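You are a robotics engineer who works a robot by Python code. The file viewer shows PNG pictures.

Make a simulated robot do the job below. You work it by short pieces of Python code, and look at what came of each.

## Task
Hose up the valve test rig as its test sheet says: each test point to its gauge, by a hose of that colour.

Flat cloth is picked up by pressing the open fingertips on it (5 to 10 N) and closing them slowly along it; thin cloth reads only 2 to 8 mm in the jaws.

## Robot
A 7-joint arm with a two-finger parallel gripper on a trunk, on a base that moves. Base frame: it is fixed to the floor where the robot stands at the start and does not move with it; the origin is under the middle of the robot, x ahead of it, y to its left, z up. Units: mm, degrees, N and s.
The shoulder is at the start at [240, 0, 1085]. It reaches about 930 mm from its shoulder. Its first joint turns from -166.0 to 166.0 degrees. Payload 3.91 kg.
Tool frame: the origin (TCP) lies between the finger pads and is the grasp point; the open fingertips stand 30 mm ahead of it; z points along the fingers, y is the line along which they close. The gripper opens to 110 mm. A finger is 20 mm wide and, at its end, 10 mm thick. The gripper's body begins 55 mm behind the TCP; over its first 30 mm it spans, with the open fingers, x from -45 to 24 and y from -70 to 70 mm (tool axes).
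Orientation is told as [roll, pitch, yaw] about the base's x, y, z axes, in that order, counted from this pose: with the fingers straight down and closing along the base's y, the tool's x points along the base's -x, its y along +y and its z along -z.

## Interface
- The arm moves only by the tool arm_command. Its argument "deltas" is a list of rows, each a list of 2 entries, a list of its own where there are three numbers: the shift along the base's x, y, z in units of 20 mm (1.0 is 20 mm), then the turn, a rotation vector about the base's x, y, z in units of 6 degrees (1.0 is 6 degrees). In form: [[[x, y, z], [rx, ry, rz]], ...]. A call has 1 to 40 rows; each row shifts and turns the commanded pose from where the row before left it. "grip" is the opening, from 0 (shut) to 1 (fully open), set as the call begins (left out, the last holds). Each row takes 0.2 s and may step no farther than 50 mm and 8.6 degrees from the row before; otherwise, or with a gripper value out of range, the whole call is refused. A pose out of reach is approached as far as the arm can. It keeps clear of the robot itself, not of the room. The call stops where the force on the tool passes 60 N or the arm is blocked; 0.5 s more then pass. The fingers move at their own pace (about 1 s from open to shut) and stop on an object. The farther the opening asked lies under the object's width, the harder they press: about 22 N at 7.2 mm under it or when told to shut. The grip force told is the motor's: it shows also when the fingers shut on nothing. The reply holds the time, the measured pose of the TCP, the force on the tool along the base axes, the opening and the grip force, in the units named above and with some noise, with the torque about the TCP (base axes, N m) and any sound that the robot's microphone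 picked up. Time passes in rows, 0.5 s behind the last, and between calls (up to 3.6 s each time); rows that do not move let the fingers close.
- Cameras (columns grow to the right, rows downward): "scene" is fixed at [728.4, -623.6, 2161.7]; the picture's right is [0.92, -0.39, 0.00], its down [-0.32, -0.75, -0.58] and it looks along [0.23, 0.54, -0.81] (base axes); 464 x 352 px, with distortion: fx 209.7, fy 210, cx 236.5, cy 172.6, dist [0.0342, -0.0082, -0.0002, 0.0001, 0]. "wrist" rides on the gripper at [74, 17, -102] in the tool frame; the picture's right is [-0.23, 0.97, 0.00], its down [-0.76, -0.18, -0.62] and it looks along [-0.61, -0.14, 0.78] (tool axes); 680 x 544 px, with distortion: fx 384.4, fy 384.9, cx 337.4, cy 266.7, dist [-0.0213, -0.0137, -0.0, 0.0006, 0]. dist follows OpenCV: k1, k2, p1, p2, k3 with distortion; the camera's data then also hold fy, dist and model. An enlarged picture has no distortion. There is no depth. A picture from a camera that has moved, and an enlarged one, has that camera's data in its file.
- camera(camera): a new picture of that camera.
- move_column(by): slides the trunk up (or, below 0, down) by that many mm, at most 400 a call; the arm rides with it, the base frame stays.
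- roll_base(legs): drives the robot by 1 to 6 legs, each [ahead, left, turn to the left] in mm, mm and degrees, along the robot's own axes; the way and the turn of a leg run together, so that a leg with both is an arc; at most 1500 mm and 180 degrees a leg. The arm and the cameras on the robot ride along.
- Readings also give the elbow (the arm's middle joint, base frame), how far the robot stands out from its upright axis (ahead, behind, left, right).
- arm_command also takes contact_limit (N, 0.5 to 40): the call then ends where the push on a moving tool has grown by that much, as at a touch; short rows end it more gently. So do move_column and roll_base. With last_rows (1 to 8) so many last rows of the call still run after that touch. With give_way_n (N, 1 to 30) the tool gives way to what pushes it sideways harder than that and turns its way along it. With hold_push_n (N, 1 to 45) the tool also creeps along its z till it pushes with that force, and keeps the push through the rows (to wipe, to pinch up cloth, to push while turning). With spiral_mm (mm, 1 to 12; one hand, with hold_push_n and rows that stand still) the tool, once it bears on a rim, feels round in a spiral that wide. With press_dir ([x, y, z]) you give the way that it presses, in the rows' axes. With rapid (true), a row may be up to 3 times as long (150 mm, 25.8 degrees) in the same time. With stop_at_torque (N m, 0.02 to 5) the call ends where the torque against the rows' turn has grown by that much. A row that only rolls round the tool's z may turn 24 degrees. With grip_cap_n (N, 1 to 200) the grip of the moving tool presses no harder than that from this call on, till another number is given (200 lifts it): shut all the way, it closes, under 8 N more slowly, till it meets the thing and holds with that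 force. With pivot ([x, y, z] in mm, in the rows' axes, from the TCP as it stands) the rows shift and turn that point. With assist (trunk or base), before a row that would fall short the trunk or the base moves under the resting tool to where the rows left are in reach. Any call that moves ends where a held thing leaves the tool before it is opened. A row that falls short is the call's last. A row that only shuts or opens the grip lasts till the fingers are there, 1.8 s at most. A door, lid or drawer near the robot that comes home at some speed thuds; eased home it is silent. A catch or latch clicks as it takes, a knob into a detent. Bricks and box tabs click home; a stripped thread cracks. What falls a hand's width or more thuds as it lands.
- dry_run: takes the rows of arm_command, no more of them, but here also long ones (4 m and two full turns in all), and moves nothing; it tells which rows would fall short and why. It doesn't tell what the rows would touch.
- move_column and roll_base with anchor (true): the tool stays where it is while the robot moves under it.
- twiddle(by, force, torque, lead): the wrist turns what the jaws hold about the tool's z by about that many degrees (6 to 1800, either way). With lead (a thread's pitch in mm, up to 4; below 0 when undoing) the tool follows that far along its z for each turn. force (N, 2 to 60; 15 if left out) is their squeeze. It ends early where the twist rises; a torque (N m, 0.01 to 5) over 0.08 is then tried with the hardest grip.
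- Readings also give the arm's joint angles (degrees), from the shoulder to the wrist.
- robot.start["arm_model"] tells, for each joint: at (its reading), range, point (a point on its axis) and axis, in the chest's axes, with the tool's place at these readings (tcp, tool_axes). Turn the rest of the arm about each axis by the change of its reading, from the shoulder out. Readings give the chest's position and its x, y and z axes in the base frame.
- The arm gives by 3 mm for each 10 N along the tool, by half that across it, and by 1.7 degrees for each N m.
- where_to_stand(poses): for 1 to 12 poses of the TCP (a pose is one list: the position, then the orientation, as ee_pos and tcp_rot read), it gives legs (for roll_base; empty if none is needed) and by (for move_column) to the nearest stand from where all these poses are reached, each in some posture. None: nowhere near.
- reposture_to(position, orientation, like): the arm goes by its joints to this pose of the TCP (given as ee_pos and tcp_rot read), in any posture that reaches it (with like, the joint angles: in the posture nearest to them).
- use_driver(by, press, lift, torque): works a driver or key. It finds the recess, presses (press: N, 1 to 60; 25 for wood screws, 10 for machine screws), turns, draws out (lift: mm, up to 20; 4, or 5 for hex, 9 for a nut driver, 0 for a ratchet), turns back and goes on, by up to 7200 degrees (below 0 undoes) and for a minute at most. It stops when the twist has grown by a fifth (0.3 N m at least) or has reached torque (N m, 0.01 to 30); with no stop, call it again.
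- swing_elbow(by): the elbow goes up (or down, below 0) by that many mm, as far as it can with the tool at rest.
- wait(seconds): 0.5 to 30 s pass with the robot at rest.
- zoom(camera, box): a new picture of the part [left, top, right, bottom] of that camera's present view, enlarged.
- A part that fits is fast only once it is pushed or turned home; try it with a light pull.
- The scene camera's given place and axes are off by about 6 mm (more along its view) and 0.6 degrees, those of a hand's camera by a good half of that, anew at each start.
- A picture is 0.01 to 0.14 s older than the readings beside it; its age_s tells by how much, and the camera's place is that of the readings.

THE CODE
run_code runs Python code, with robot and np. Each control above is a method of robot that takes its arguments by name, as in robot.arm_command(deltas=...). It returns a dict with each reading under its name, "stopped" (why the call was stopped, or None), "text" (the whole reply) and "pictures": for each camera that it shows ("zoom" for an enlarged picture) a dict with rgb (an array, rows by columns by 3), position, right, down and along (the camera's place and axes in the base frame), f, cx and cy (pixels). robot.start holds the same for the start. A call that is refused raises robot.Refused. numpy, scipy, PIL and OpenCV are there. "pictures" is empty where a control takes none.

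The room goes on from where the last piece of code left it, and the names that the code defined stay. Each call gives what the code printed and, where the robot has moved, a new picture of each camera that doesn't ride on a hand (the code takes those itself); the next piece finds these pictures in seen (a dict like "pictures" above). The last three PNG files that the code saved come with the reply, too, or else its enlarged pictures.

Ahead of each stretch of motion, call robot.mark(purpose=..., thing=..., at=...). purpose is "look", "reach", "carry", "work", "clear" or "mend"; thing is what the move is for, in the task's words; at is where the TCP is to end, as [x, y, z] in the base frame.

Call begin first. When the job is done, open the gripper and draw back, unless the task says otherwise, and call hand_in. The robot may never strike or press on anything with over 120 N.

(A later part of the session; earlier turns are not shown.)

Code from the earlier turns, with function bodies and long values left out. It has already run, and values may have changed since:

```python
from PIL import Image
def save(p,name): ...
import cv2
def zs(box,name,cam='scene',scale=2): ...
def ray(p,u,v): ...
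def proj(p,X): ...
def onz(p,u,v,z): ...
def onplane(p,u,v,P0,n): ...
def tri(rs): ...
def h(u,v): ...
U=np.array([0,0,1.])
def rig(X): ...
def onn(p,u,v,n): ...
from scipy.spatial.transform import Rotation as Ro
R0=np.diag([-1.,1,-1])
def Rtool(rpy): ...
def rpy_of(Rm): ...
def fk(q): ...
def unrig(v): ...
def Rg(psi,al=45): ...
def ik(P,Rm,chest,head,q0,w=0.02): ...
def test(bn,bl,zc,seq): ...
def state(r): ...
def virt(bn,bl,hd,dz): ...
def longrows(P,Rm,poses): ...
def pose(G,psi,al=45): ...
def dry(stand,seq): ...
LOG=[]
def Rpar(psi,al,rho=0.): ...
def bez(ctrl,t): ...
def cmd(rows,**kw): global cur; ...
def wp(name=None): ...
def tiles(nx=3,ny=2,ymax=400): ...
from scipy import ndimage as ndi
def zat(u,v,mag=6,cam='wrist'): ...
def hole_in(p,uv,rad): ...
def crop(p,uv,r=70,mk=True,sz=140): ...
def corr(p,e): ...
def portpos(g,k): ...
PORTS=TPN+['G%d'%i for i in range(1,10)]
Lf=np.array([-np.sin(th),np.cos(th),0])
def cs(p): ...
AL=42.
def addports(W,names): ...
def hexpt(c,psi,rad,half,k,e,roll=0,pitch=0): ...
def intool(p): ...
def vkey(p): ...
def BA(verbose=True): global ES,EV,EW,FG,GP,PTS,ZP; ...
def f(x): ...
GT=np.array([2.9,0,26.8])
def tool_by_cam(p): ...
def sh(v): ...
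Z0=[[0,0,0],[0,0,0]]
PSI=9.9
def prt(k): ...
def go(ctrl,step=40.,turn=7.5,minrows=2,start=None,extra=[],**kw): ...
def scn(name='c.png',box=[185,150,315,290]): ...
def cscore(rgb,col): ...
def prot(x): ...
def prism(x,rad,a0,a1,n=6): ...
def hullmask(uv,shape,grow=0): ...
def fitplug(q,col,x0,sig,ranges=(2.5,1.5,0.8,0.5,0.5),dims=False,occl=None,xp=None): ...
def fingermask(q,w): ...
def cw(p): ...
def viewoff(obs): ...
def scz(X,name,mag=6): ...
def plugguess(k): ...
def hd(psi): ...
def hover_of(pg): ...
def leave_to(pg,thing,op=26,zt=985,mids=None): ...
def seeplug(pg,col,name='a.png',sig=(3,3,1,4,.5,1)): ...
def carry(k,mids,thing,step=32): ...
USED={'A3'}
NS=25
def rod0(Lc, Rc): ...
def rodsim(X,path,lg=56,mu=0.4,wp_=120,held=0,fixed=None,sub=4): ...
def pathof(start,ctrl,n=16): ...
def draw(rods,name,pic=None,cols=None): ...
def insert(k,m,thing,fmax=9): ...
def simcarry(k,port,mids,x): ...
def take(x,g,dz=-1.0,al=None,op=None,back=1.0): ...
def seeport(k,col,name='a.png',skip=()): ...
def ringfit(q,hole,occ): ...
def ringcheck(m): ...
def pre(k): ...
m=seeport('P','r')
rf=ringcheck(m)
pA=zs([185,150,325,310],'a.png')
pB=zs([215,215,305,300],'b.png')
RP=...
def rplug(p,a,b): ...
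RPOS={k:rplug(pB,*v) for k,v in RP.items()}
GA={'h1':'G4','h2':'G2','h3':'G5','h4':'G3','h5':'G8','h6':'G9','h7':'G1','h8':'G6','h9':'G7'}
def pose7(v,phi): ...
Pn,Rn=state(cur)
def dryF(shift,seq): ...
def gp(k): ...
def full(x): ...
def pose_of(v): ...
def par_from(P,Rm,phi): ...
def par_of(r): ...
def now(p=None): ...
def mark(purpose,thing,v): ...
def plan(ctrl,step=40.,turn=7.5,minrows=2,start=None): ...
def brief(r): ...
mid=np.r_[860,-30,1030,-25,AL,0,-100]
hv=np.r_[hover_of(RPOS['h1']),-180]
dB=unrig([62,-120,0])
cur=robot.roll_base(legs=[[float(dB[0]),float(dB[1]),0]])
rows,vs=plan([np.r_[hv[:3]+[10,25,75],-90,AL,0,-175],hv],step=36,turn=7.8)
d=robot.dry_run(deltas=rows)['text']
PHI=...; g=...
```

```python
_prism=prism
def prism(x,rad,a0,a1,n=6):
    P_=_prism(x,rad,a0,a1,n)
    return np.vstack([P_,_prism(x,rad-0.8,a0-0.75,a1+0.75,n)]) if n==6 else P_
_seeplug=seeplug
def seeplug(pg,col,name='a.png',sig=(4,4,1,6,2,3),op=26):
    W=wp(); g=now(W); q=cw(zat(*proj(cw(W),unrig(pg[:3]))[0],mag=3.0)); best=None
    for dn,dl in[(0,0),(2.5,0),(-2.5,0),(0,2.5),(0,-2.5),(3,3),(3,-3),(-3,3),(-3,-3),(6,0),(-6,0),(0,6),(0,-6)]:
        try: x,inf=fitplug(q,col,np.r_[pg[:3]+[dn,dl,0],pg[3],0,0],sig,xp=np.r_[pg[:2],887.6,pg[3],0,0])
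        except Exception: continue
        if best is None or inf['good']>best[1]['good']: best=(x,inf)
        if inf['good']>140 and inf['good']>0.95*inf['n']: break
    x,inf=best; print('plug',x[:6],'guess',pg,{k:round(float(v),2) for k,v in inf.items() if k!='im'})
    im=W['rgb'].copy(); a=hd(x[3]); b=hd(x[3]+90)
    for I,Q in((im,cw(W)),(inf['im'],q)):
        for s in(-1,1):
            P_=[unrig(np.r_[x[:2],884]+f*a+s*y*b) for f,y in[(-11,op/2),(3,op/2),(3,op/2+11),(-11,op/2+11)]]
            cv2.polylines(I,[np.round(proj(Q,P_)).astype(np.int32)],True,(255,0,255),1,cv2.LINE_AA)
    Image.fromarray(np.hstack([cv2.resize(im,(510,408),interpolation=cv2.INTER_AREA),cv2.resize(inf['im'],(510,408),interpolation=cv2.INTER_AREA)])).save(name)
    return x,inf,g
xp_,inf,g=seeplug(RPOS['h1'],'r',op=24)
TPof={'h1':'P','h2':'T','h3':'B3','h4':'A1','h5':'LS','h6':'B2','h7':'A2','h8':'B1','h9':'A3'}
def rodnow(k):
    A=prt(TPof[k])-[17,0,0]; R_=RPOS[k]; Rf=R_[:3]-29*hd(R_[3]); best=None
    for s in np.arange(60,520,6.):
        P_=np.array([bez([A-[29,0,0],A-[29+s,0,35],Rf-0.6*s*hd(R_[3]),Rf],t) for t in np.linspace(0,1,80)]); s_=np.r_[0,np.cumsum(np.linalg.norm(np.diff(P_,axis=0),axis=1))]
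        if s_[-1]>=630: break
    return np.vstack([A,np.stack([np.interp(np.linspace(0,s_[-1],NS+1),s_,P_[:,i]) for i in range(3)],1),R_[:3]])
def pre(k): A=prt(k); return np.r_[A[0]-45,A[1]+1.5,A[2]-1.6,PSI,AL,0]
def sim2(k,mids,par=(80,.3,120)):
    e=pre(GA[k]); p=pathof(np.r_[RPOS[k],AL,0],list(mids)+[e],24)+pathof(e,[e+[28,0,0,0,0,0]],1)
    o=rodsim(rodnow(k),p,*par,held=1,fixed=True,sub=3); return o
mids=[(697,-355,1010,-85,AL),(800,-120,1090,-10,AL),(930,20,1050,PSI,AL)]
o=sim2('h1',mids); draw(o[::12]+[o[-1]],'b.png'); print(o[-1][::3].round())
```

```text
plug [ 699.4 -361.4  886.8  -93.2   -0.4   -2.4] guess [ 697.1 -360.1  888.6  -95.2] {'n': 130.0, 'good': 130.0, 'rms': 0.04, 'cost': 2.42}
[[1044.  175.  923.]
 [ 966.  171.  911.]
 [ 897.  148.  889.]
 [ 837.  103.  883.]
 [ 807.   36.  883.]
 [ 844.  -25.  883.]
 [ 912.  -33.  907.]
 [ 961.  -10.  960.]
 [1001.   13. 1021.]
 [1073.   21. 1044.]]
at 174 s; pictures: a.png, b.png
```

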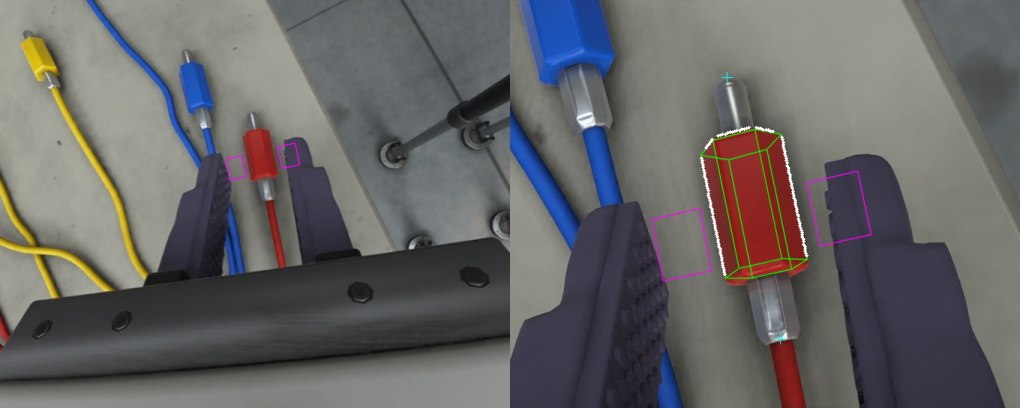

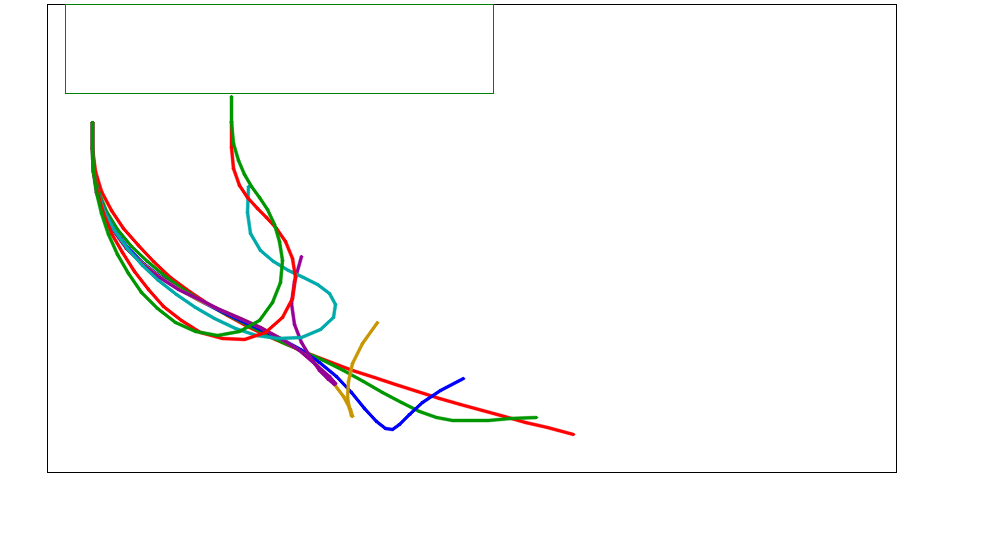

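```python
def seegauge(k,col,name='a.png',skip=()):
    W=wp(); g=now(W); q=cw(zat(330,188,mag=2.8)); best=None; a=hd(g[3])
    for df,ro in[(0,0),(2,0),(-2,0),(0,30),(0,15),(0,-15)]:
        x,inf=fitplug(q,col,np.r_[g[:3]+(df-0.5)*a+[0,0,1.5],g[3],0,ro],[3,0.6,0.7,0.8,2,15],occl=fingermask(q,cur['width']),xp=np.r_[g[:3]-0.5*a+[0,0,1.5],g[3],0,ro])
        if best is None or inf['good']-0.5*inf['cost']>best[1]['good']-0.5*best[1]['cost']: best=(x,inf)
    x,inf=best; obs=[]; cr=[]
    for kk in sorted(PORTS[9:],key=lambda s:abs(int(s[1])-int(k[1]))):
        if kk in USED or kk in skip: continue
        X=portpos(GP,kk); u=proj(cw(W),X)[0]; dist=np.linalg.norm(X-W['position'])
        if not(25<u[0]<655 and 20<u[1]<330): continue
        p=zat(*u,mag=3.5); Q=cw(p)
        rf=ringfit(Q,prt(kk),np.zeros(p['rgb'].shape[:2],np.uint8))
        if rf is None or rf[1]<26: continue
        c=proj(Q,X+rf[0][0]*Lf+rf[0][1]*U)[0]; obs.append((kk,'w',p,c)); cr.append(crop(p,c,r=55,sz=102))
    d,rs=viewoff(obs) if obs else (np.zeros(3),[])
    tip=x[:3]+29*rig(prot(x)[:,0]); hole=prt(k)+d
    print('in hand',x[:3]-g[:3],x[3:6],{k:round(float(v),2) for k,v in inf.items() if k!='im'},'holes',[o[0] for o in obs],'off',d,'res',round(np.abs(rs).max(),2) if len(rs) else None,'\n  hole-tip',hole-tip)
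    im=inf['im']; an=np.linspace(0,2*np.pi,16)
    for u in proj(q,unrig(hole)+4*(np.cos(an)[:,None]*Lf+np.sin(an)[:,None]*U)): cv2.circle(im,(int(u[0]),int(u[1])),1,(0,255,255),-1)
    col_=np.vstack((cr+[np.zeros((102,102,3),np.uint8)]*4)[:4])
    Image.fromarray(np.hstack([cv2.resize(W['rgb'],(510,408),interpolation=cv2.INTER_AREA),cv2.resize(im,(510,408),interpolation=cv2.INTER_AREA),col_])).save(name)
    return dict(x=x,g=g,hole=hole,tip=tip,obs=obs,inf=inf,rs=rs,q=q)
take(xp_,g,op=24,dz=-0.7)
carry('G4',mids,'red hose from P to gauge 4',step=36)
m=seegauge('G4','r'); pn=scn('b.png',[185,135,325,295])
```

```text
t 176.7 G [ 698.1 -358.1  887.1  -93.3   41.9   -0.2] F [ 0.5 -0.6  0.1] w 23.6 J [-77 102 114 141  64  34  55] el [ 610   93 1212] 
   down [-1.9  0.1  0.1 -0.2 -0.1 -0.2]
t 177.4 G [ 698.1 -358.1  887.2  -93.3   41.9   -0.2] F [-0.6  0.9 -0.1] w 16.6 J [-77 102 114 141  64  34  55] el [ 610   93 1212] 
Traceback (most recent call last):
  File "code59", line 25, in <module>
    carry('G4',mids,'red hose from P to gauge 4',step=36)
    ~~~~~^^^^^^^^^^^^^^^^^^^^^^^^^^^^^^^^^^^^^^^^^^^^^^^^
  File "code32", line 13, in carry
    return go(list(mids)+[pre(k)],step=step,turn=7)
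  File "code25", line 9, in go
    if 'every row is in reach' not in d['text']: raise RuntimeError(d['text'])
                                                 ^^^^^^^^^^^^^^^^^^^^^^^^^^^^^
RuntimeError: would fall short: row 4, 6 (row 4: joint 4 at its end (1 is at the shoulder); short by 19.0 mm and 5.0 degrees; another posture of the arm reaches the last pose; with assist the robot looks for a place from which the rows are in reach)
at 177 s; pictures: scene
```

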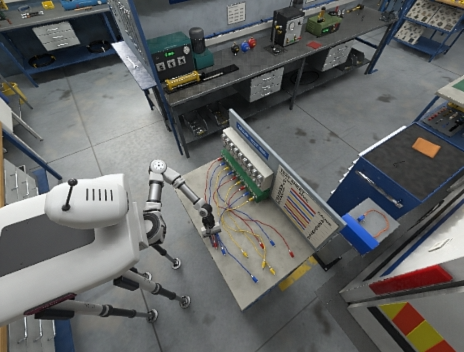

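```python
mids=[(740,-350,990,-92,AL),(900,-150,1090,-25,AL),(950,20,1055,PSI,AL)]
carry('G4',mids,'red hose from P to gauge 4',step=36)
m=seegauge('G4','r'); pn=scn('b.png',[185,135,325,295])
```

```text
t 181.9 G [1046.1   23.4 1044.7   10.2   41.7   -0.1] F [-0.2  0.8 -0.2] w 16.6 J [-89 109  96 100  91  42 -29] el [ 545  107 1263] 
in hand [ 1.2 -0.1  1.5] [10.6  0.1 -1.4] {'n': 65.0, 'good': 54.0, 'rms': 0.16, 'cost': 5.89} holes [] off [0. 0. 0.] res None 
  hole-tip [14.  -2.7  0.3]
at 182 s; pictures: scene, a.png, b.png
```

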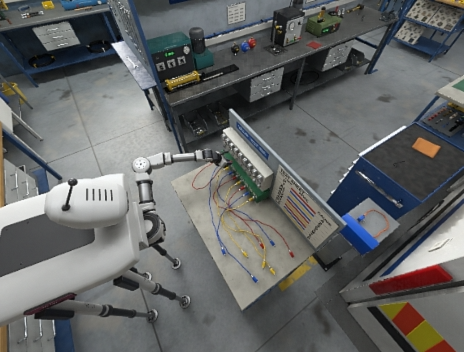

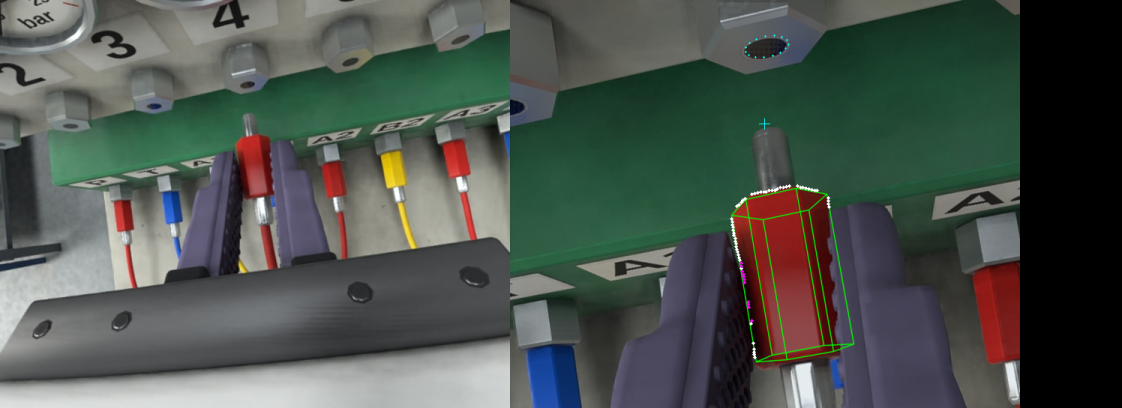

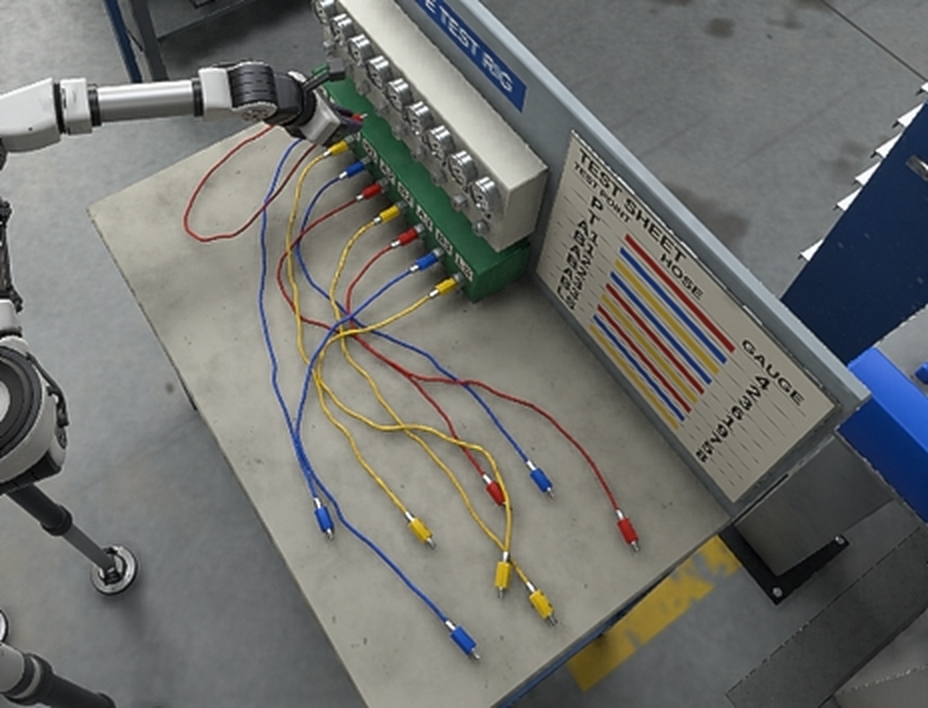

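```python
def ringfit(q,hole,occ):
    gr=cv2.GaussianBlur(q['rgb'].astype(np.float32).mean(2),(0,0),0.9); an=np.linspace(0,2*np.pi,48,endpoint=False); E_=np.stack([np.cos(an),np.sin(an)],1)
    def S(pl):
        u=proj(q,unrig(hole)+pl[:,:1]*Lf+pl[:,1:]*U); return ndi.map_coordinates(gr,[u[:,1],u[:,0]],order=1,mode='nearest')
    def sc(d,r=4.0):
        a=S(d+(r-0.45)*E_); b=S(d+(r+0.45)*E_); c=np.clip((b-a)/(b+a+10),-0.2,0.3); return c.mean(),c
    best=max(((sc(np.array([i,j]))[0],i,j) for i in np.arange(-3.5,3.6,.35) for j in np.arange(-6,6.1,.5)))
    from scipy.optimize import minimize
    d0=np.array(best[1:]); s=minimize(lambda d:-((S(d+4.4*E_)-S(d+3.6*E_)).clip(-20,45)).mean(),d0,method='Nelder-Mead',options=dict(initial_simplex=[d0,d0+[.3,0],d0+[0,.4]],xatol=.01,fatol=.001))
    return s.x,int((sc(s.x)[1]>0.07).sum())
def pinfit(q,x):
    a=cv2.GaussianBlur(q['rgb'].astype(np.float32),(0,0),1.0); gn=(a[...,1]-a[...,0])/(a[...,1]+10); Rm=prot(x); out=[]
    ys=np.arange(-6,6.01,.05)
    for f in np.arange(18,25.1,1):
        S=lambda y:ndi.map_coordinates(gn,proj(q,unrig(x[:3])+f*Rm[:,0]+y[:,None]*unrig(hd(x[3]+90))).T[::-1],order=1,mode='nearest')
        e=S(ys+.3)-S(ys-.3); hi=ys[np.where(ys>1.5,e,-9).argmax()]; lo=ys[np.where(ys<-1.5,-e,-9).argmax()]; out.append(((hi+lo)/2,hi-lo))
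    fs=np.arange(24,33,.05); c=np.median([o[0] for o in out])
    S=lambda f:ndi.map_coordinates(gn,proj(q,unrig(x[:3])+f[:,None]*Rm[:,0]+c*unrig(hd(x[3]+90))).T[::-1],order=1,mode='nearest')
    return c,np.median([o[1] for o in out]),fs[(S(fs+.3)-S(fs-.3)).argmax()]
_sg=seegauge
def seegauge(k,col,**kw):
    m=_sg(k,col,**kw); c,w,e=pinfit(m['q'],m['x']); print('  pin: side %.2f width %.2f end %.1f'%(c,w,e))
    if 6<w<8.2 and abs(c)<1.6: m['tip']=m['tip']+c*hd(m['x'][3]+90)
    m['x'][4]=0; return m
m=seegauge('G4','r')
```

```text
in hand [ 1.2 -0.1  1.5] [10.5 -0.1 -0.9] {'n': 63.0, 'good': 52.0, 'rms': 0.16, 'cost': 5.36} holes ['G4', 'G3', 'G5', 'G2', 'G6'] off [-0.1  0.5 -0.3] res 0.21 
  hole-tip [13.9 -2.2  0.1]
  pin: side -0.04 width 6.50 end 28.4
at 182 s; pictures: a.png
```

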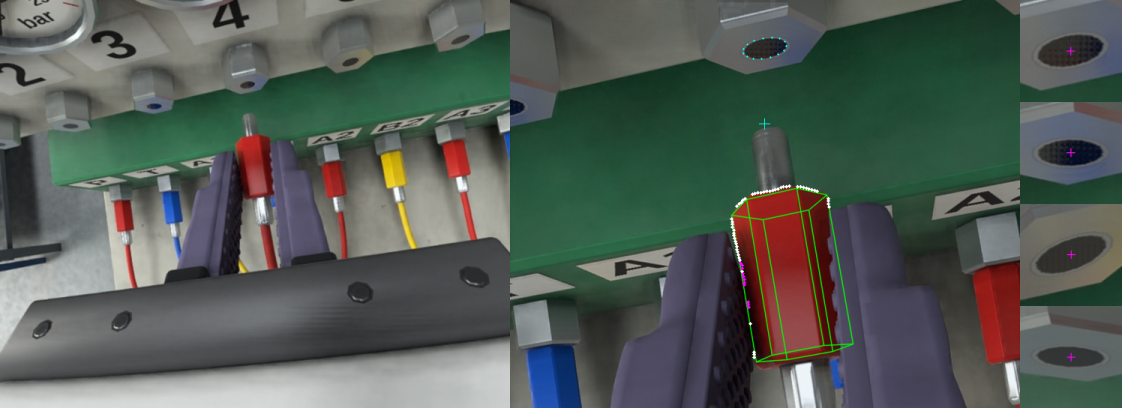

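```python
def leave2(pg,thing,op=26,via=None):
    g=now(); hv=hover_of(pg)
    for dn in (0,40,80,120):
        c=[g+[-50,0,55,0,0,0],via if via is not None else np.r_[max(hv[0],850)+dn,0.35*g[1]+0.65*hv[1],1110,0.3*g[3]+0.7*hv[3],AL,0],np.r_[hv[:3]-25*hd(hv[3])+[dn*0.4,0,80],hv[3:]],hv]
        rows,vs=plan(c,step=42,turn=7.8,start=g); d=robot.dry_run(deltas=rows)['text']
        if 'every row is in reach' in d: break
    else: raise RuntimeError(d)
    mark('clear',thing[0],g+[-25,0,30,0,0,0]); cmd([Z0],grip=op/110)
    mark('reach',thing[1],np.r_[pg,AL]); return cmd(rows)
insert('G4',m,'red plug at gauge 4')
leave2(RPOS['h2'],('red plug in gauge 4','free plug of the blue hose from T'))
xp_,inf,g=seeplug(RPOS['h2'],'b'); pn=scn('b.png',[185,135,325,295])
```

```text
t 185.7 G [1074.8   21.7 1045.4   10.4   41.4    0. ] F [-7.9  2.6 -2.7] w 16.6 J [-84 108  97  94  91  44 -27] el [ 571   98 1258]  heard: snap
   depth 15.1 lateral [-0.5  0.2] snap True
Traceback (most recent call last):
  File "code62", line 11, in <module>
    insert('G4',m,'red plug at gauge 4')
    ~~~~~~^^^^^^^^^^^^^^^^^^^^^^^^^^^^^^
  File "code40", line 13, in insert
    if not r['stopped'] or depth<8.5: raise RuntimeError('not home')
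                                      ^^^^^^^^^^^^^^^^^^^^^^^^^^^^^^
RuntimeError: not home
at 186 s; pictures: scene
```

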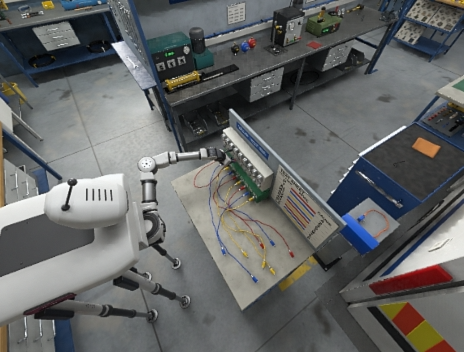

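```python
g2=now(); save(zat(330,188,mag=2.8),'a.png')
cmd([sh((-0.9,0,0))]*2)
r=cmd([sh((-0.8,0,0))]*6,contact_limit=3.5); g3=now(); print(g3-g2); save(zat(330,188,mag=2.8),'b.png')
def insert(k,m,thing,fmax=9):
    g=m['g']; dl=m['hole']-m['tip']; x=m['x']
    if abs(dl[1])>8 or abs(dl[2])>8 or not 8<dl[0]<24 or m['inf']['good']<30: raise RuntimeError('check the fit')
    e0=np.array([dl[0]-3,dl[1],dl[2],0,0,0])
    mark('work','push the '+thing+' home',g+e0+[17,0,0,0,0,0])
    rows,vs=plan([g+e0*[0.4,1,1,1,1,0],g+e0],step=5,start=g)
    rows+=[sh((2,0,0))]*6+[sh((1.3,0,0))]*10
    r=cmd(rows,contact_limit=fmax); g2=now(); depth=g2[0]-g[0]-dl[0]; snap='snap' in r['text'] or 'click' in r['text']
    print('   depth',round(depth,1),'lateral',(g2-g)[1:3]-dl[1:],'snap',snap)
    if not r['stopped'] or depth<9.5 or not snap: raise RuntimeError('not home')
    r=cmd([sh((-0.8,0,0))]*6,contact_limit=3.5); g3=now(); print('   pull moved',round(g3[0]-g2[0],1))
    if not r['stopped'] or g2[0]-g3[0]>2.8: raise RuntimeError('did not hold')
    USED.add(k); return snap
```

```text
t 186.3 G [1074.8   21.7 1045.4   10.4   41.4    0. ] F [-4.1  2.5 -0.5] w 16.6 J [-84 108  97  94  91  44 -27] el [ 571   98 1258] 
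t 187.5 G [1074.8   21.7 1045.3   10.3   41.6    0. ] F [1.7 2.8 1.2] w 16.6 J [-84 108  97  95  91  44 -27] el [ 571   98 1258] stopped in row 4: touch
[-0.  -0.2  1.2 -0.1  0.1  0.1]
at 188 s; pictures: scene, a.png, b.png
```

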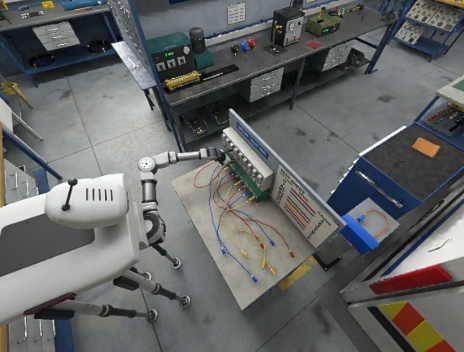

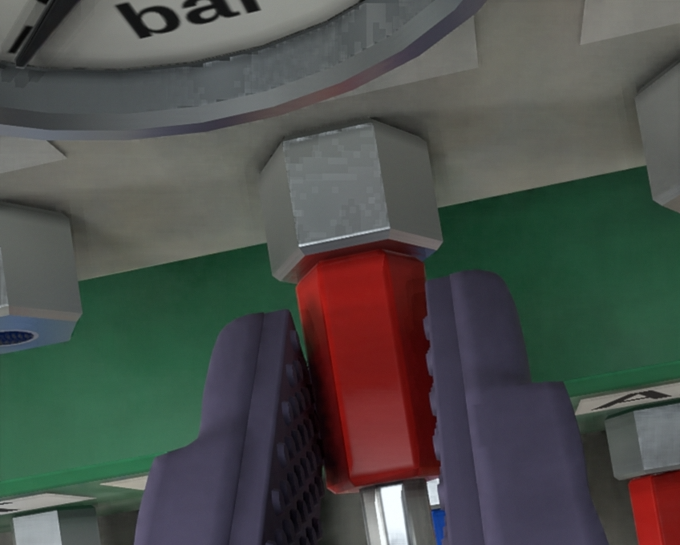

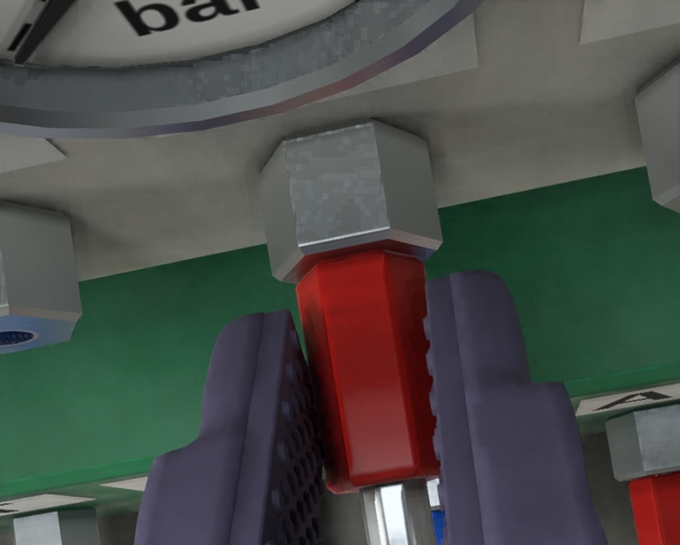

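```python
USED.add('G4')
leave2(RPOS['h2'],('red plug in gauge 4','free plug of the blue hose from T'))
xp_,inf,g=seeplug(RPOS['h2'],'b'); pn=scn('b.png',[185,135,325,295])
```

```text
t 188.6 G [1073.8   20.6 1044.6   10.3   41.6    0. ] F [-0.3 -0.5  0.1] w 25.8 J [-84 108  97  95  91  43 -27] el [ 571   98 1258] 
t 192.4 G [ 719.2 -403.6  920.9  -90.5   42.4    0.1] F [ 0.3 -0.7  0.4] w 25.8 J [-75  85 100 140  80  50  33] el [ 628   86 1118] 
plug [ 717.3 -422.3  887.3  -89.4    0.    -1.3] guess [ 717.5 -419.8  888.6  -90.2] {'n': 130.0, 'good': 130.0, 'rms': 0.04, 'cost': 2.06}
at 192 s; pictures: scene, a.png, b.png
```

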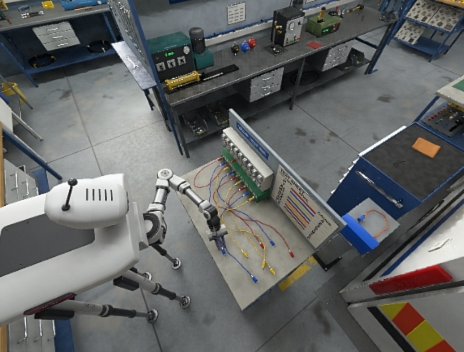

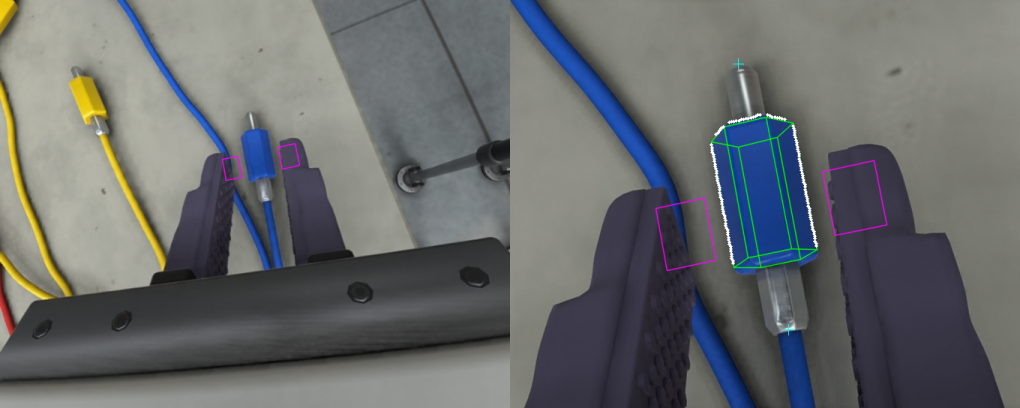

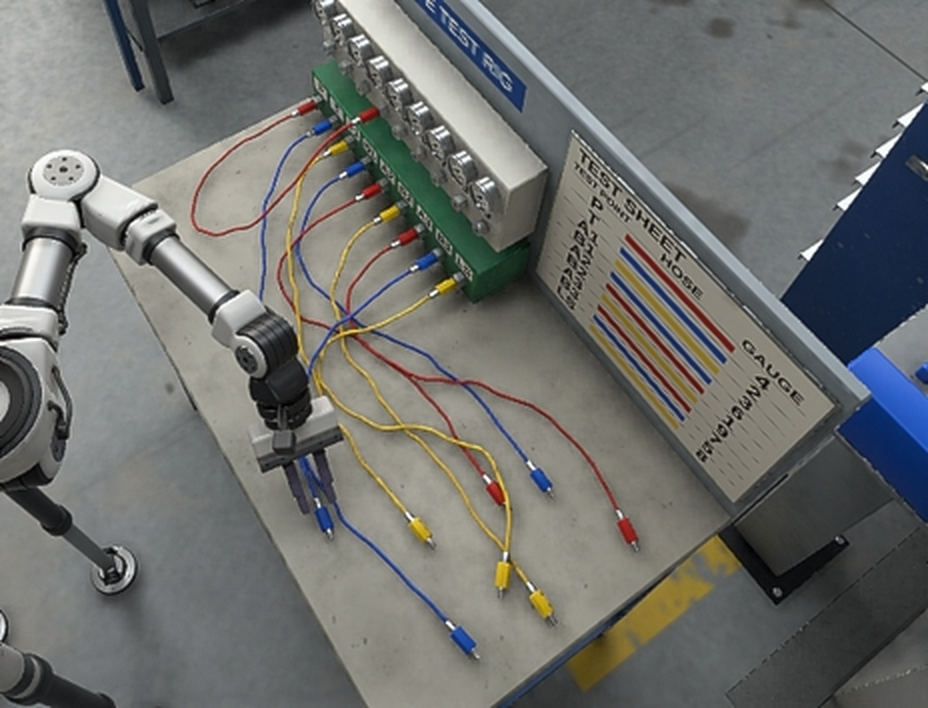

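```python
x_=xp_.copy(); x_[:3]+=4.2*hd(xp_[3]-90)
take(x_,g,dz=-0.7)
def carry2(k,mids,thing,step=38):
    for dn in(0,30,60,90):
        ms=[np.array(full(v))+[dn*(0.6 if i==0 else 1 if i<len(mids)-1 else 0),0,0,0,0,0,0] for i,v in enumerate(mids)]
        rows,vs=plan(ms+[pre(k)],step=step,turn=7.3); d=robot.dry_run(deltas=rows)['text']
        if 'every row is in reach' in d: break
    else: raise RuntimeError(d)
    A=prt(k); mark('carry',thing,(A[0]-15,A[1],A[2],PSI,AL)); print('dn',dn,len(rows)); return cmd(rows)
carry2('G2',[(725,-410,1000,-88,AL),(850,-130,1110,-25,AL),(900,125,1075,PSI,AL)],'blue hose from T to gauge 2')
m=seegauge('G2','b'); pn=scn('b.png',[185,135,325,295])
```

```text
t 195.0 G [ 715.4 -418.5  890.1  -89.3   42.1   -0.3] F [ 0.9 -0.7  1.5] w 25.8 J [-72  84 105 140  87  46  28] el [ 644   76 1105] stopped in row 8: touch
   down [ 0.9 -0.7  3.8  0.   0.1 -0.2]
Traceback (most recent call last):
  File "code65", line 3, in <module>
    take(x_,g,dz=-0.7)
    ~~~~^^^^^^^^^^^^^^
  File "code45", line 7, in take
    if r['stopped'] and g1[2]-tg[2]>2.8: raise RuntimeError('touched early')
                                         ^^^^^^^^^^^^^^^^^^^^^^^^^^^^^^^^^^^
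RuntimeError: touched early
at 195 s; pictures: scene
```

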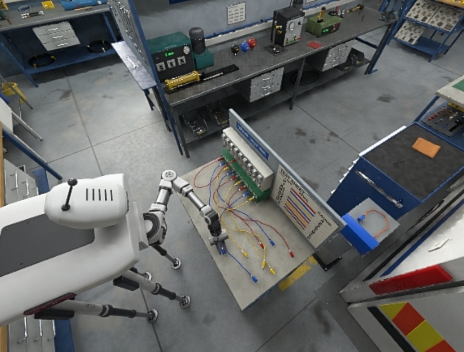

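```python
save(zat(330,225,mag=3.5),'a.png'); print(now(),cur['moment'],cur['force'])
pn=scz(now()[:3],'b.png')
```

```text
[ 714.2 -421.3  890.4  -89.3   42.1   -0.2] [-0.05, -0.04, 0.0] [1.0, -0.5, 1.5]
at 195 s; pictures: a.png, b.png
```

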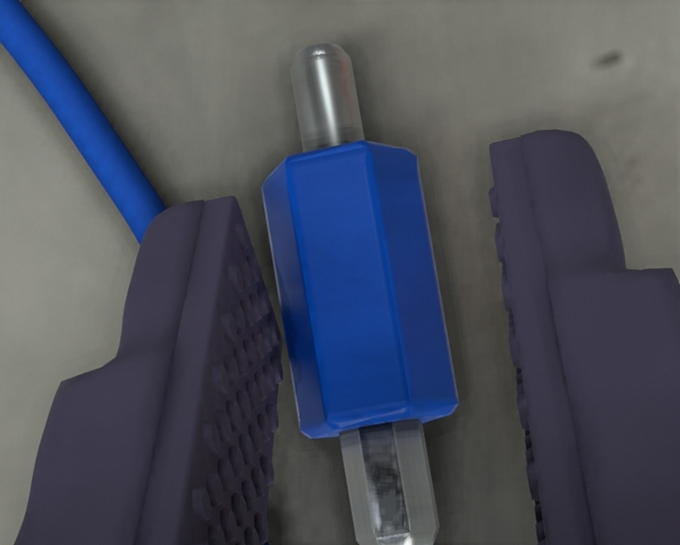

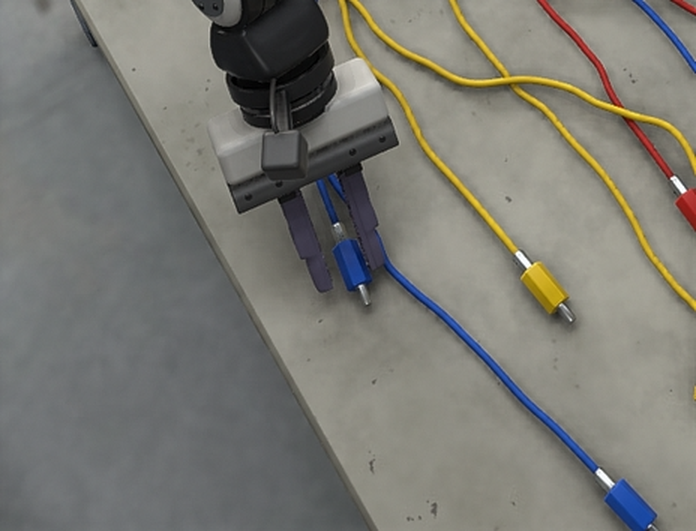

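```python
def carry2(k,mids,thing,step=38):
    for dn in(0,30,60,90):
        ms=[np.array(full(v))+[dn*(0.6 if i==0 else 1 if i<len(mids)-1 else 0),0,0,0,0,0,0] for i,v in enumerate(mids)]
        rows,vs=plan(ms+[pre(k)],step=step,turn=7.3); d=robot.dry_run(deltas=rows)['text']
        if 'every row is in reach' in d: break
    else: raise RuntimeError(d)
    A=prt(k); mark('carry',thing,(A[0]-15,A[1],A[2],PSI,AL)); print('dn',dn,len(rows)); return cmd(rows)
a=hd(-89.3-90)
r=cmd([sh(2*a),sh(1.5*a+[0,0,-1.2]),sh((0,0,-1.6))],contact_limit=5); print(now())
r=cmd([Z0],grip=0); save(zat(330,225,mag=3.5),'a.png')
```

```text
t 195.9 G [ 711.3 -417.3  888.1  -89.2   42.1   -0.4] F [-0.4  0.3 -0.4] w 25.8 J [-72  84 106 140  88  46  28] el [ 639   76 1108] 
[ 710.5 -419.   886.8  -89.2   42.1   -0.3]
t 196.7 G [ 711.3 -417.3  888.1  -89.3   41.6   -0.2] F [-0.8 -0.6  0.1] w 16.7 J [-72  84 106 140  88  46  27] el [ 639   76 1110]
at 197 s; pictures: scene, a.png
```

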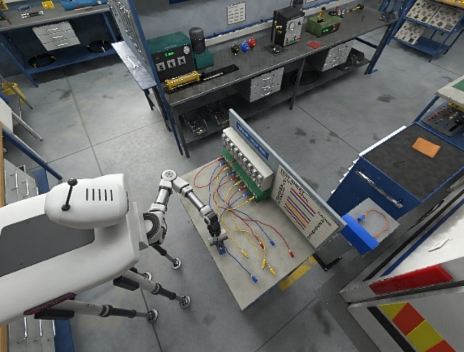

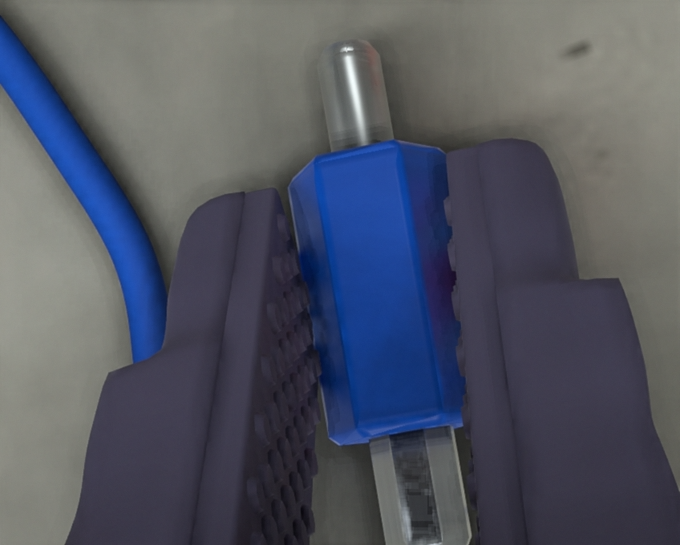

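```python
carry2('G2',[(725,-410,1000,-88,AL),(850,-130,1110,-25,AL),(900,125,1075,PSI,AL)],'blue hose from T to gauge 2')
m=seegauge('G2','b'); pn=scn('b.png',[185,135,325,295])
```

```text
dn 0 21
t 198.5 G [ 761.3 -313.6  997.8  -68.5   42.2    0. ] F [ 0.7 -1.3  0.1] w 0.3 J [-93  91  87 143  71  51  24] el [ 518  133 1162] stopped in row 7: the held thing left the tool stopped in row 7: the held thing left the tool; the commanded pose is now the measured one
numpy/_core/fromnumeric.py:3860: RuntimeWarning: Mean of empty slice.
  return _methods._mean(a, axis=axis, dtype=dtype,
numpy/_core/_methods.py:144: RuntimeWarning: invalid value encountered in scalar divide
  ret = ret.dtype.type(ret / rcount)
in hand [3.1 0.6 1.5] [-68.5  -0.2  -7.4] {'n': 10.0, 'good': 5.0, 'rms': 0.25, 'cost': 2.34} holes [] off [0. 0. 0.] res None 
  hole-tip [321.2 465.5  46.2]
  pin: side 0.14 width 6.90 end 32.6
at 198 s; pictures: scene, a.png, b.png
```

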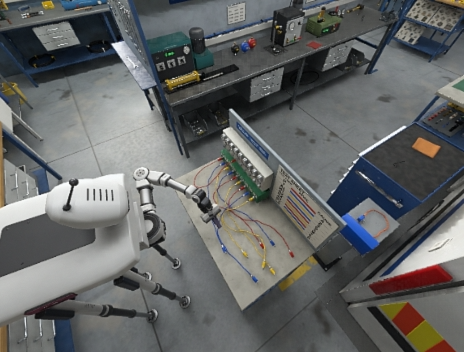

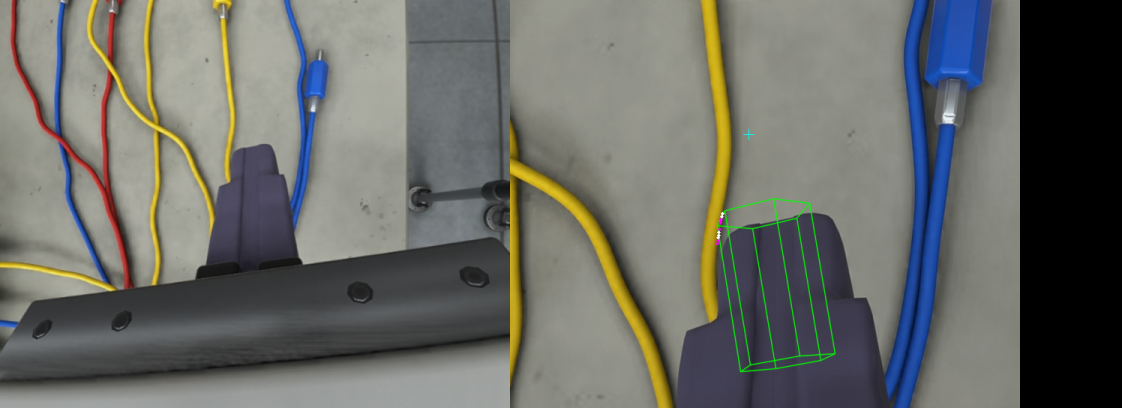

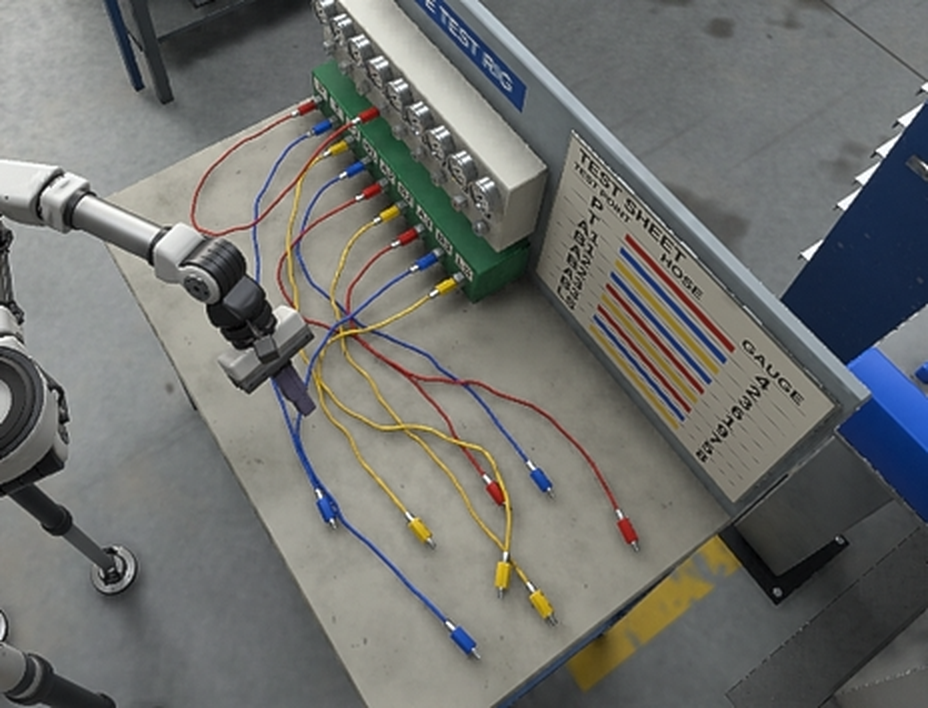

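```python
print(LOG[-2]); print(LOG[-1])
save(zat(410,200,mag=2.2),'a.png')
pn=scz([760,-330,885],'b.png')
```

```text
time_s: 196.7
ee_pos: [773.0, -271.4, 910.1]
tcp_rot: [0.3, 41.6, 90.9]
force: [-0.7, -0.7, 0.1]
mean force: [0.06, 0.29, -0.14]
moment: [-0.01, -0.02, -0.01]
width: 16.7
grip_force: 22.6
joint angles: [-71.9, 84.1, 106.1, 140.3, 88.2, 45.9, 27.3]
elbow: [616.5, 187.2, 1110.3]
joints allow a turn about the tool's z of: [140.0, -280.0]
trunk travel left (down, up): [-669.0, 13.0]
robot x, y, heading: [233.8, -140.0, -0.1]
stands out: [594.0, 340.0, 390.0, 340.0]
chest position: [374.6, -139.9, 1154.4]
chest axes: [[1.0, 0.0001, 0.0], [-0.0001, 1.0, 0.0], [0.0, 0.0, 1.0]]
time_s: 198.5
ee_pos: [798.5, -161.5, 1019.6]
tcp_rot: [0.0, 42.2, 111.5]
force: [0.9, -1.2, 0.1]
moment: [0.0, -0.02, 0.0]
width: 0.3
grip_force: 17.2
joint angles: [-93.4, 91.1, 86.9, 143.4, 71.0, 51.3, 24.0]
elbow: [486.8, 221.9, 1162.4]
joints allow a turn about the tool's z of: [150.0, -100.0]
trunk travel left (down, up): [-669.0, 13.0]
robot x, y, heading: [234.0, -140.1, -0.1]
stands out: [608.0, 340.0, 428.0, 340.0]
chest position: [375.0, -140.1, 1154.3]
chest axes: [[1.0, 0.0001, -0.0003], [-0.0001, 1.0, 0.0001], [0.0003, -0.0001, 1.0]]
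stopped in row 7: the held thing left the tool; the commanded pose is now the measured one
at 198 s; pictures: a.png, b.png
```

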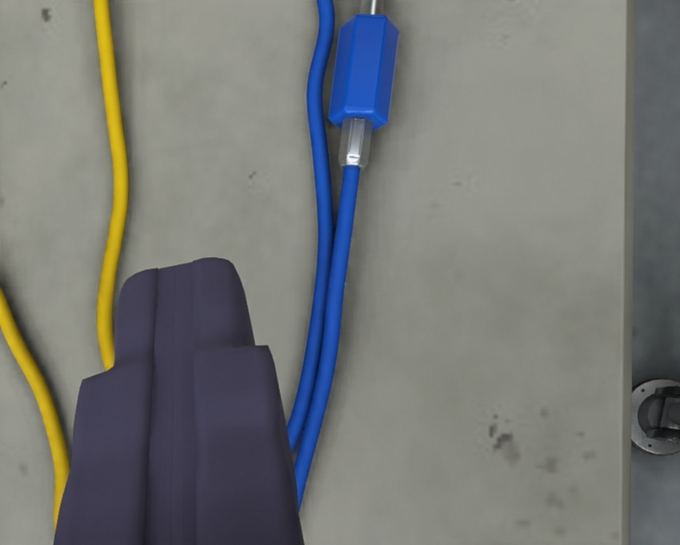

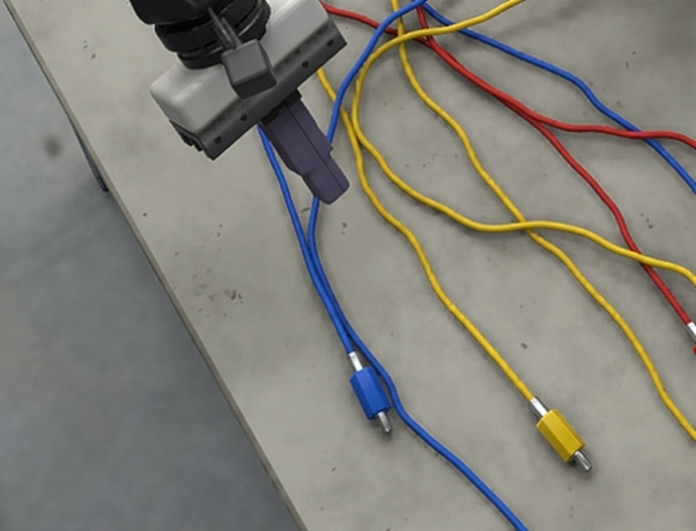

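```python
EASE=2.5
def plan(ctrl,step=40.,turn=7.5,minrows=2,start=None,ease=None):
    c=[full(now() if start is None else start)]+[full(x) for x in ctrl]
    ts=np.linspace(0,1,121); ps=[pose_of(bez(c,t)) for t in ts]
    s=np.r_[0,np.cumsum([max(np.linalg.norm(b[0]-a[0])/step,Ro.from_matrix(b[1]@a[1].T).magnitude()*180/np.pi/turn,1e-9) for a,b in zip(ps,ps[1:])])]
    n=max(minrows,int(np.ceil(s[-1])))
    while True:
        wgt=np.array([min(1,(i+1)/(ease or EASE),(n-i)/3.0) for i in range(n)])
        if wgt.sum()>=s[-1]*max(wgt) or n>=40: break
        n+=1
    u=np.cumsum(wgt)/wgt.sum()*s[-1]
    vs=[bez(c,np.interp(x,s,ts)) for x in u]
    return longrows(*ps[0],[pose_of(v) for v in vs]),vs
def carry2(k,mids,thing,step=34):
    for dn in(0,30,60,90):
        ms=[np.array(full(v))+[dn*(0.6 if i==0 else 1 if i<len(mids)-1 else 0),0,0,0,0,0,0] for i,v in enumerate(mids)]
        rows,vs=plan(ms+[pre(k)],step=step,turn=7.0,ease=6); d=robot.dry_run(deltas=rows)['text']
        if 'every row is in reach' in d: break
    else: raise RuntimeError(d)
    A=prt(k); mark('carry',thing,(A[0]-15,A[1],A[2],PSI,AL)); print('dn',dn,len(rows)); r=cmd(rows)
    if r['stopped']: raise RuntimeError(r['stopped'])
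mark('reach','free plug of the blue hose from B3',np.r_[RPOS['h3'],AL])
hv=hover_of(RPOS['h3'])
go([np.r_[hv[:3]+[0,60,70],hv[3:]],hv],grip=28/110)
xp_,inf,g=seeplug(RPOS['h3'],'b',op=28)
mids=[(790,-635,1010,-68,AL),(800,-300,1110,-5,AL),(900,-32,1065,PSI,AL)]
o=sim2('h3',mids); draw(o[::12]+[o[-1]],'b.png')
```

```text
t 201.1 G [ 784.1 -626.4  920.9  -71.7   42.    -0.2] F [ 0.  -0.3 -0.4] w 28.1 J [-32  91 100 122 113  42 -28] el [ 791 -117 1156] 
plug [ 786.7 -642.1  888.4  -68.4   -0.     0.7] guess [ 786.6 -641.6  888.6  -71.7] {'n': 130.0, 'good': 130.0, 'rms': 0.06, 'cost': 3.02}
at 201 s; pictures: scene, a.png, b.png
```

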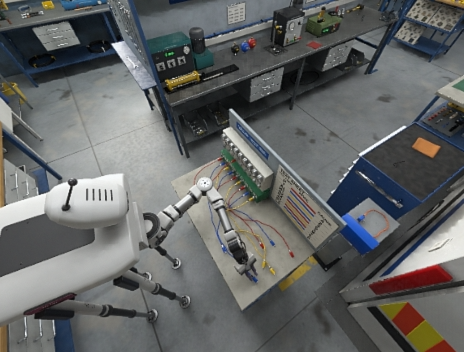

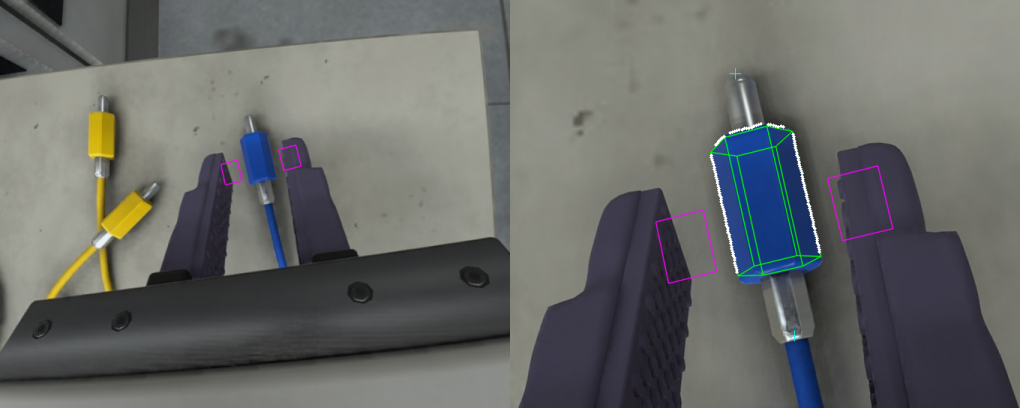

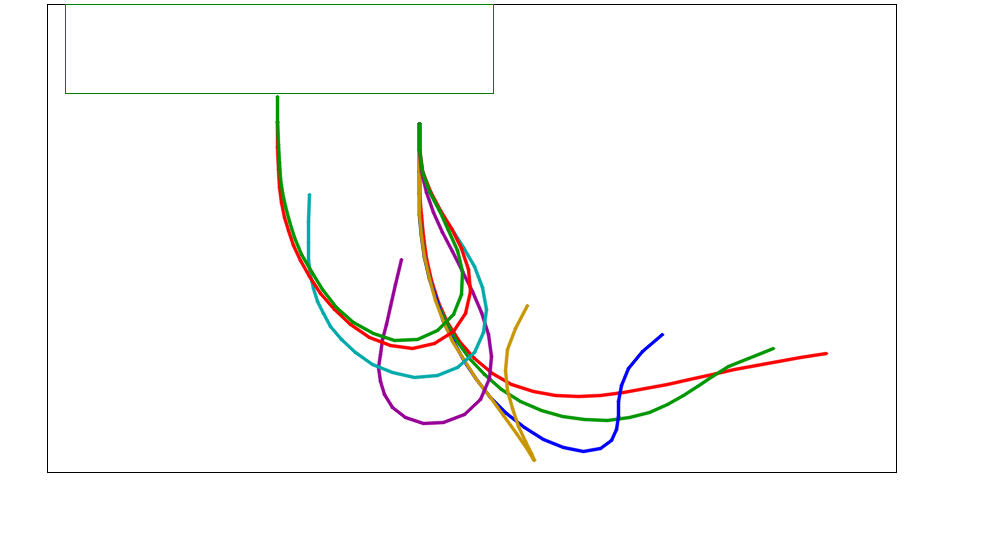

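```python
RPOS['h3']=xp_[:4].copy()
def rodpx(k,p,pts):
    A=prt(TPof[k])-[17,0,0]; R_=RPOS[k]
    P_=np.array([A-[29,0,0]]+[rig(onz(cs(p),*h(u,v),z)) for u,v,z in pts]+[R_[:3]-29*hd(R_[3])]); s_=np.r_[0,np.cumsum(np.linalg.norm(np.diff(P_,axis=0),axis=1))]
    print('len',round(s_[-1])); return np.vstack([A,np.stack([np.interp(np.linspace(0,s_[-1],NS+1),s_,P_[:,i]) for i in range(3)],1),R_[:3]])
X3=rodpx('h3',pA,[(385,222,912),(355,247,898),(325,275,895),(307,310,888),(297,360,883),(305,400,883),(335,440,883),(345,463,883),(380,483,883),(410,515,883),(435,543,883)])
def sim2(k,mids,X0=None,par=(80,.3,120)):
    e=pre(GA[k]); p=pathof(np.r_[RPOS[k],AL,0],list(mids)+[e],24)+pathof(e,[e+[28,0,0,0,0,0]],1)
    return rodsim(rodnow(k) if X0 is None else X0,p,*par,held=1,fixed=True,sub=3)
rods=[]
for mids in([(830,-630,1080,-68,AL),(980,-400,1160,-40,AL),(920,-32,1080,PSI,AL)],[(860,-630,1030,-68,AL),(1000,-450,1100,-50,AL),(930,-32,1080,PSI,AL)],[(820,-620,1130,-68,AL),(920,-350,1220,-40,AL),(920,-32,1080,PSI,AL)]):
    o=sim2('h3',mids,X3); A=np.concatenate(o); s=(A[:,2]<900)&(A[:,1]<-250)&(A[:,1]>-470); print(A[s,0].min().round(),X3[:,0].min().round()); rods=o
    if mids[0][0]==830: draw(o[::10]+[o[-1]],'a.png')
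```

```text
len 637
734.0 734.0
736.0 734.0
735.0 734.0
at 201 s; pictures: a.png
```

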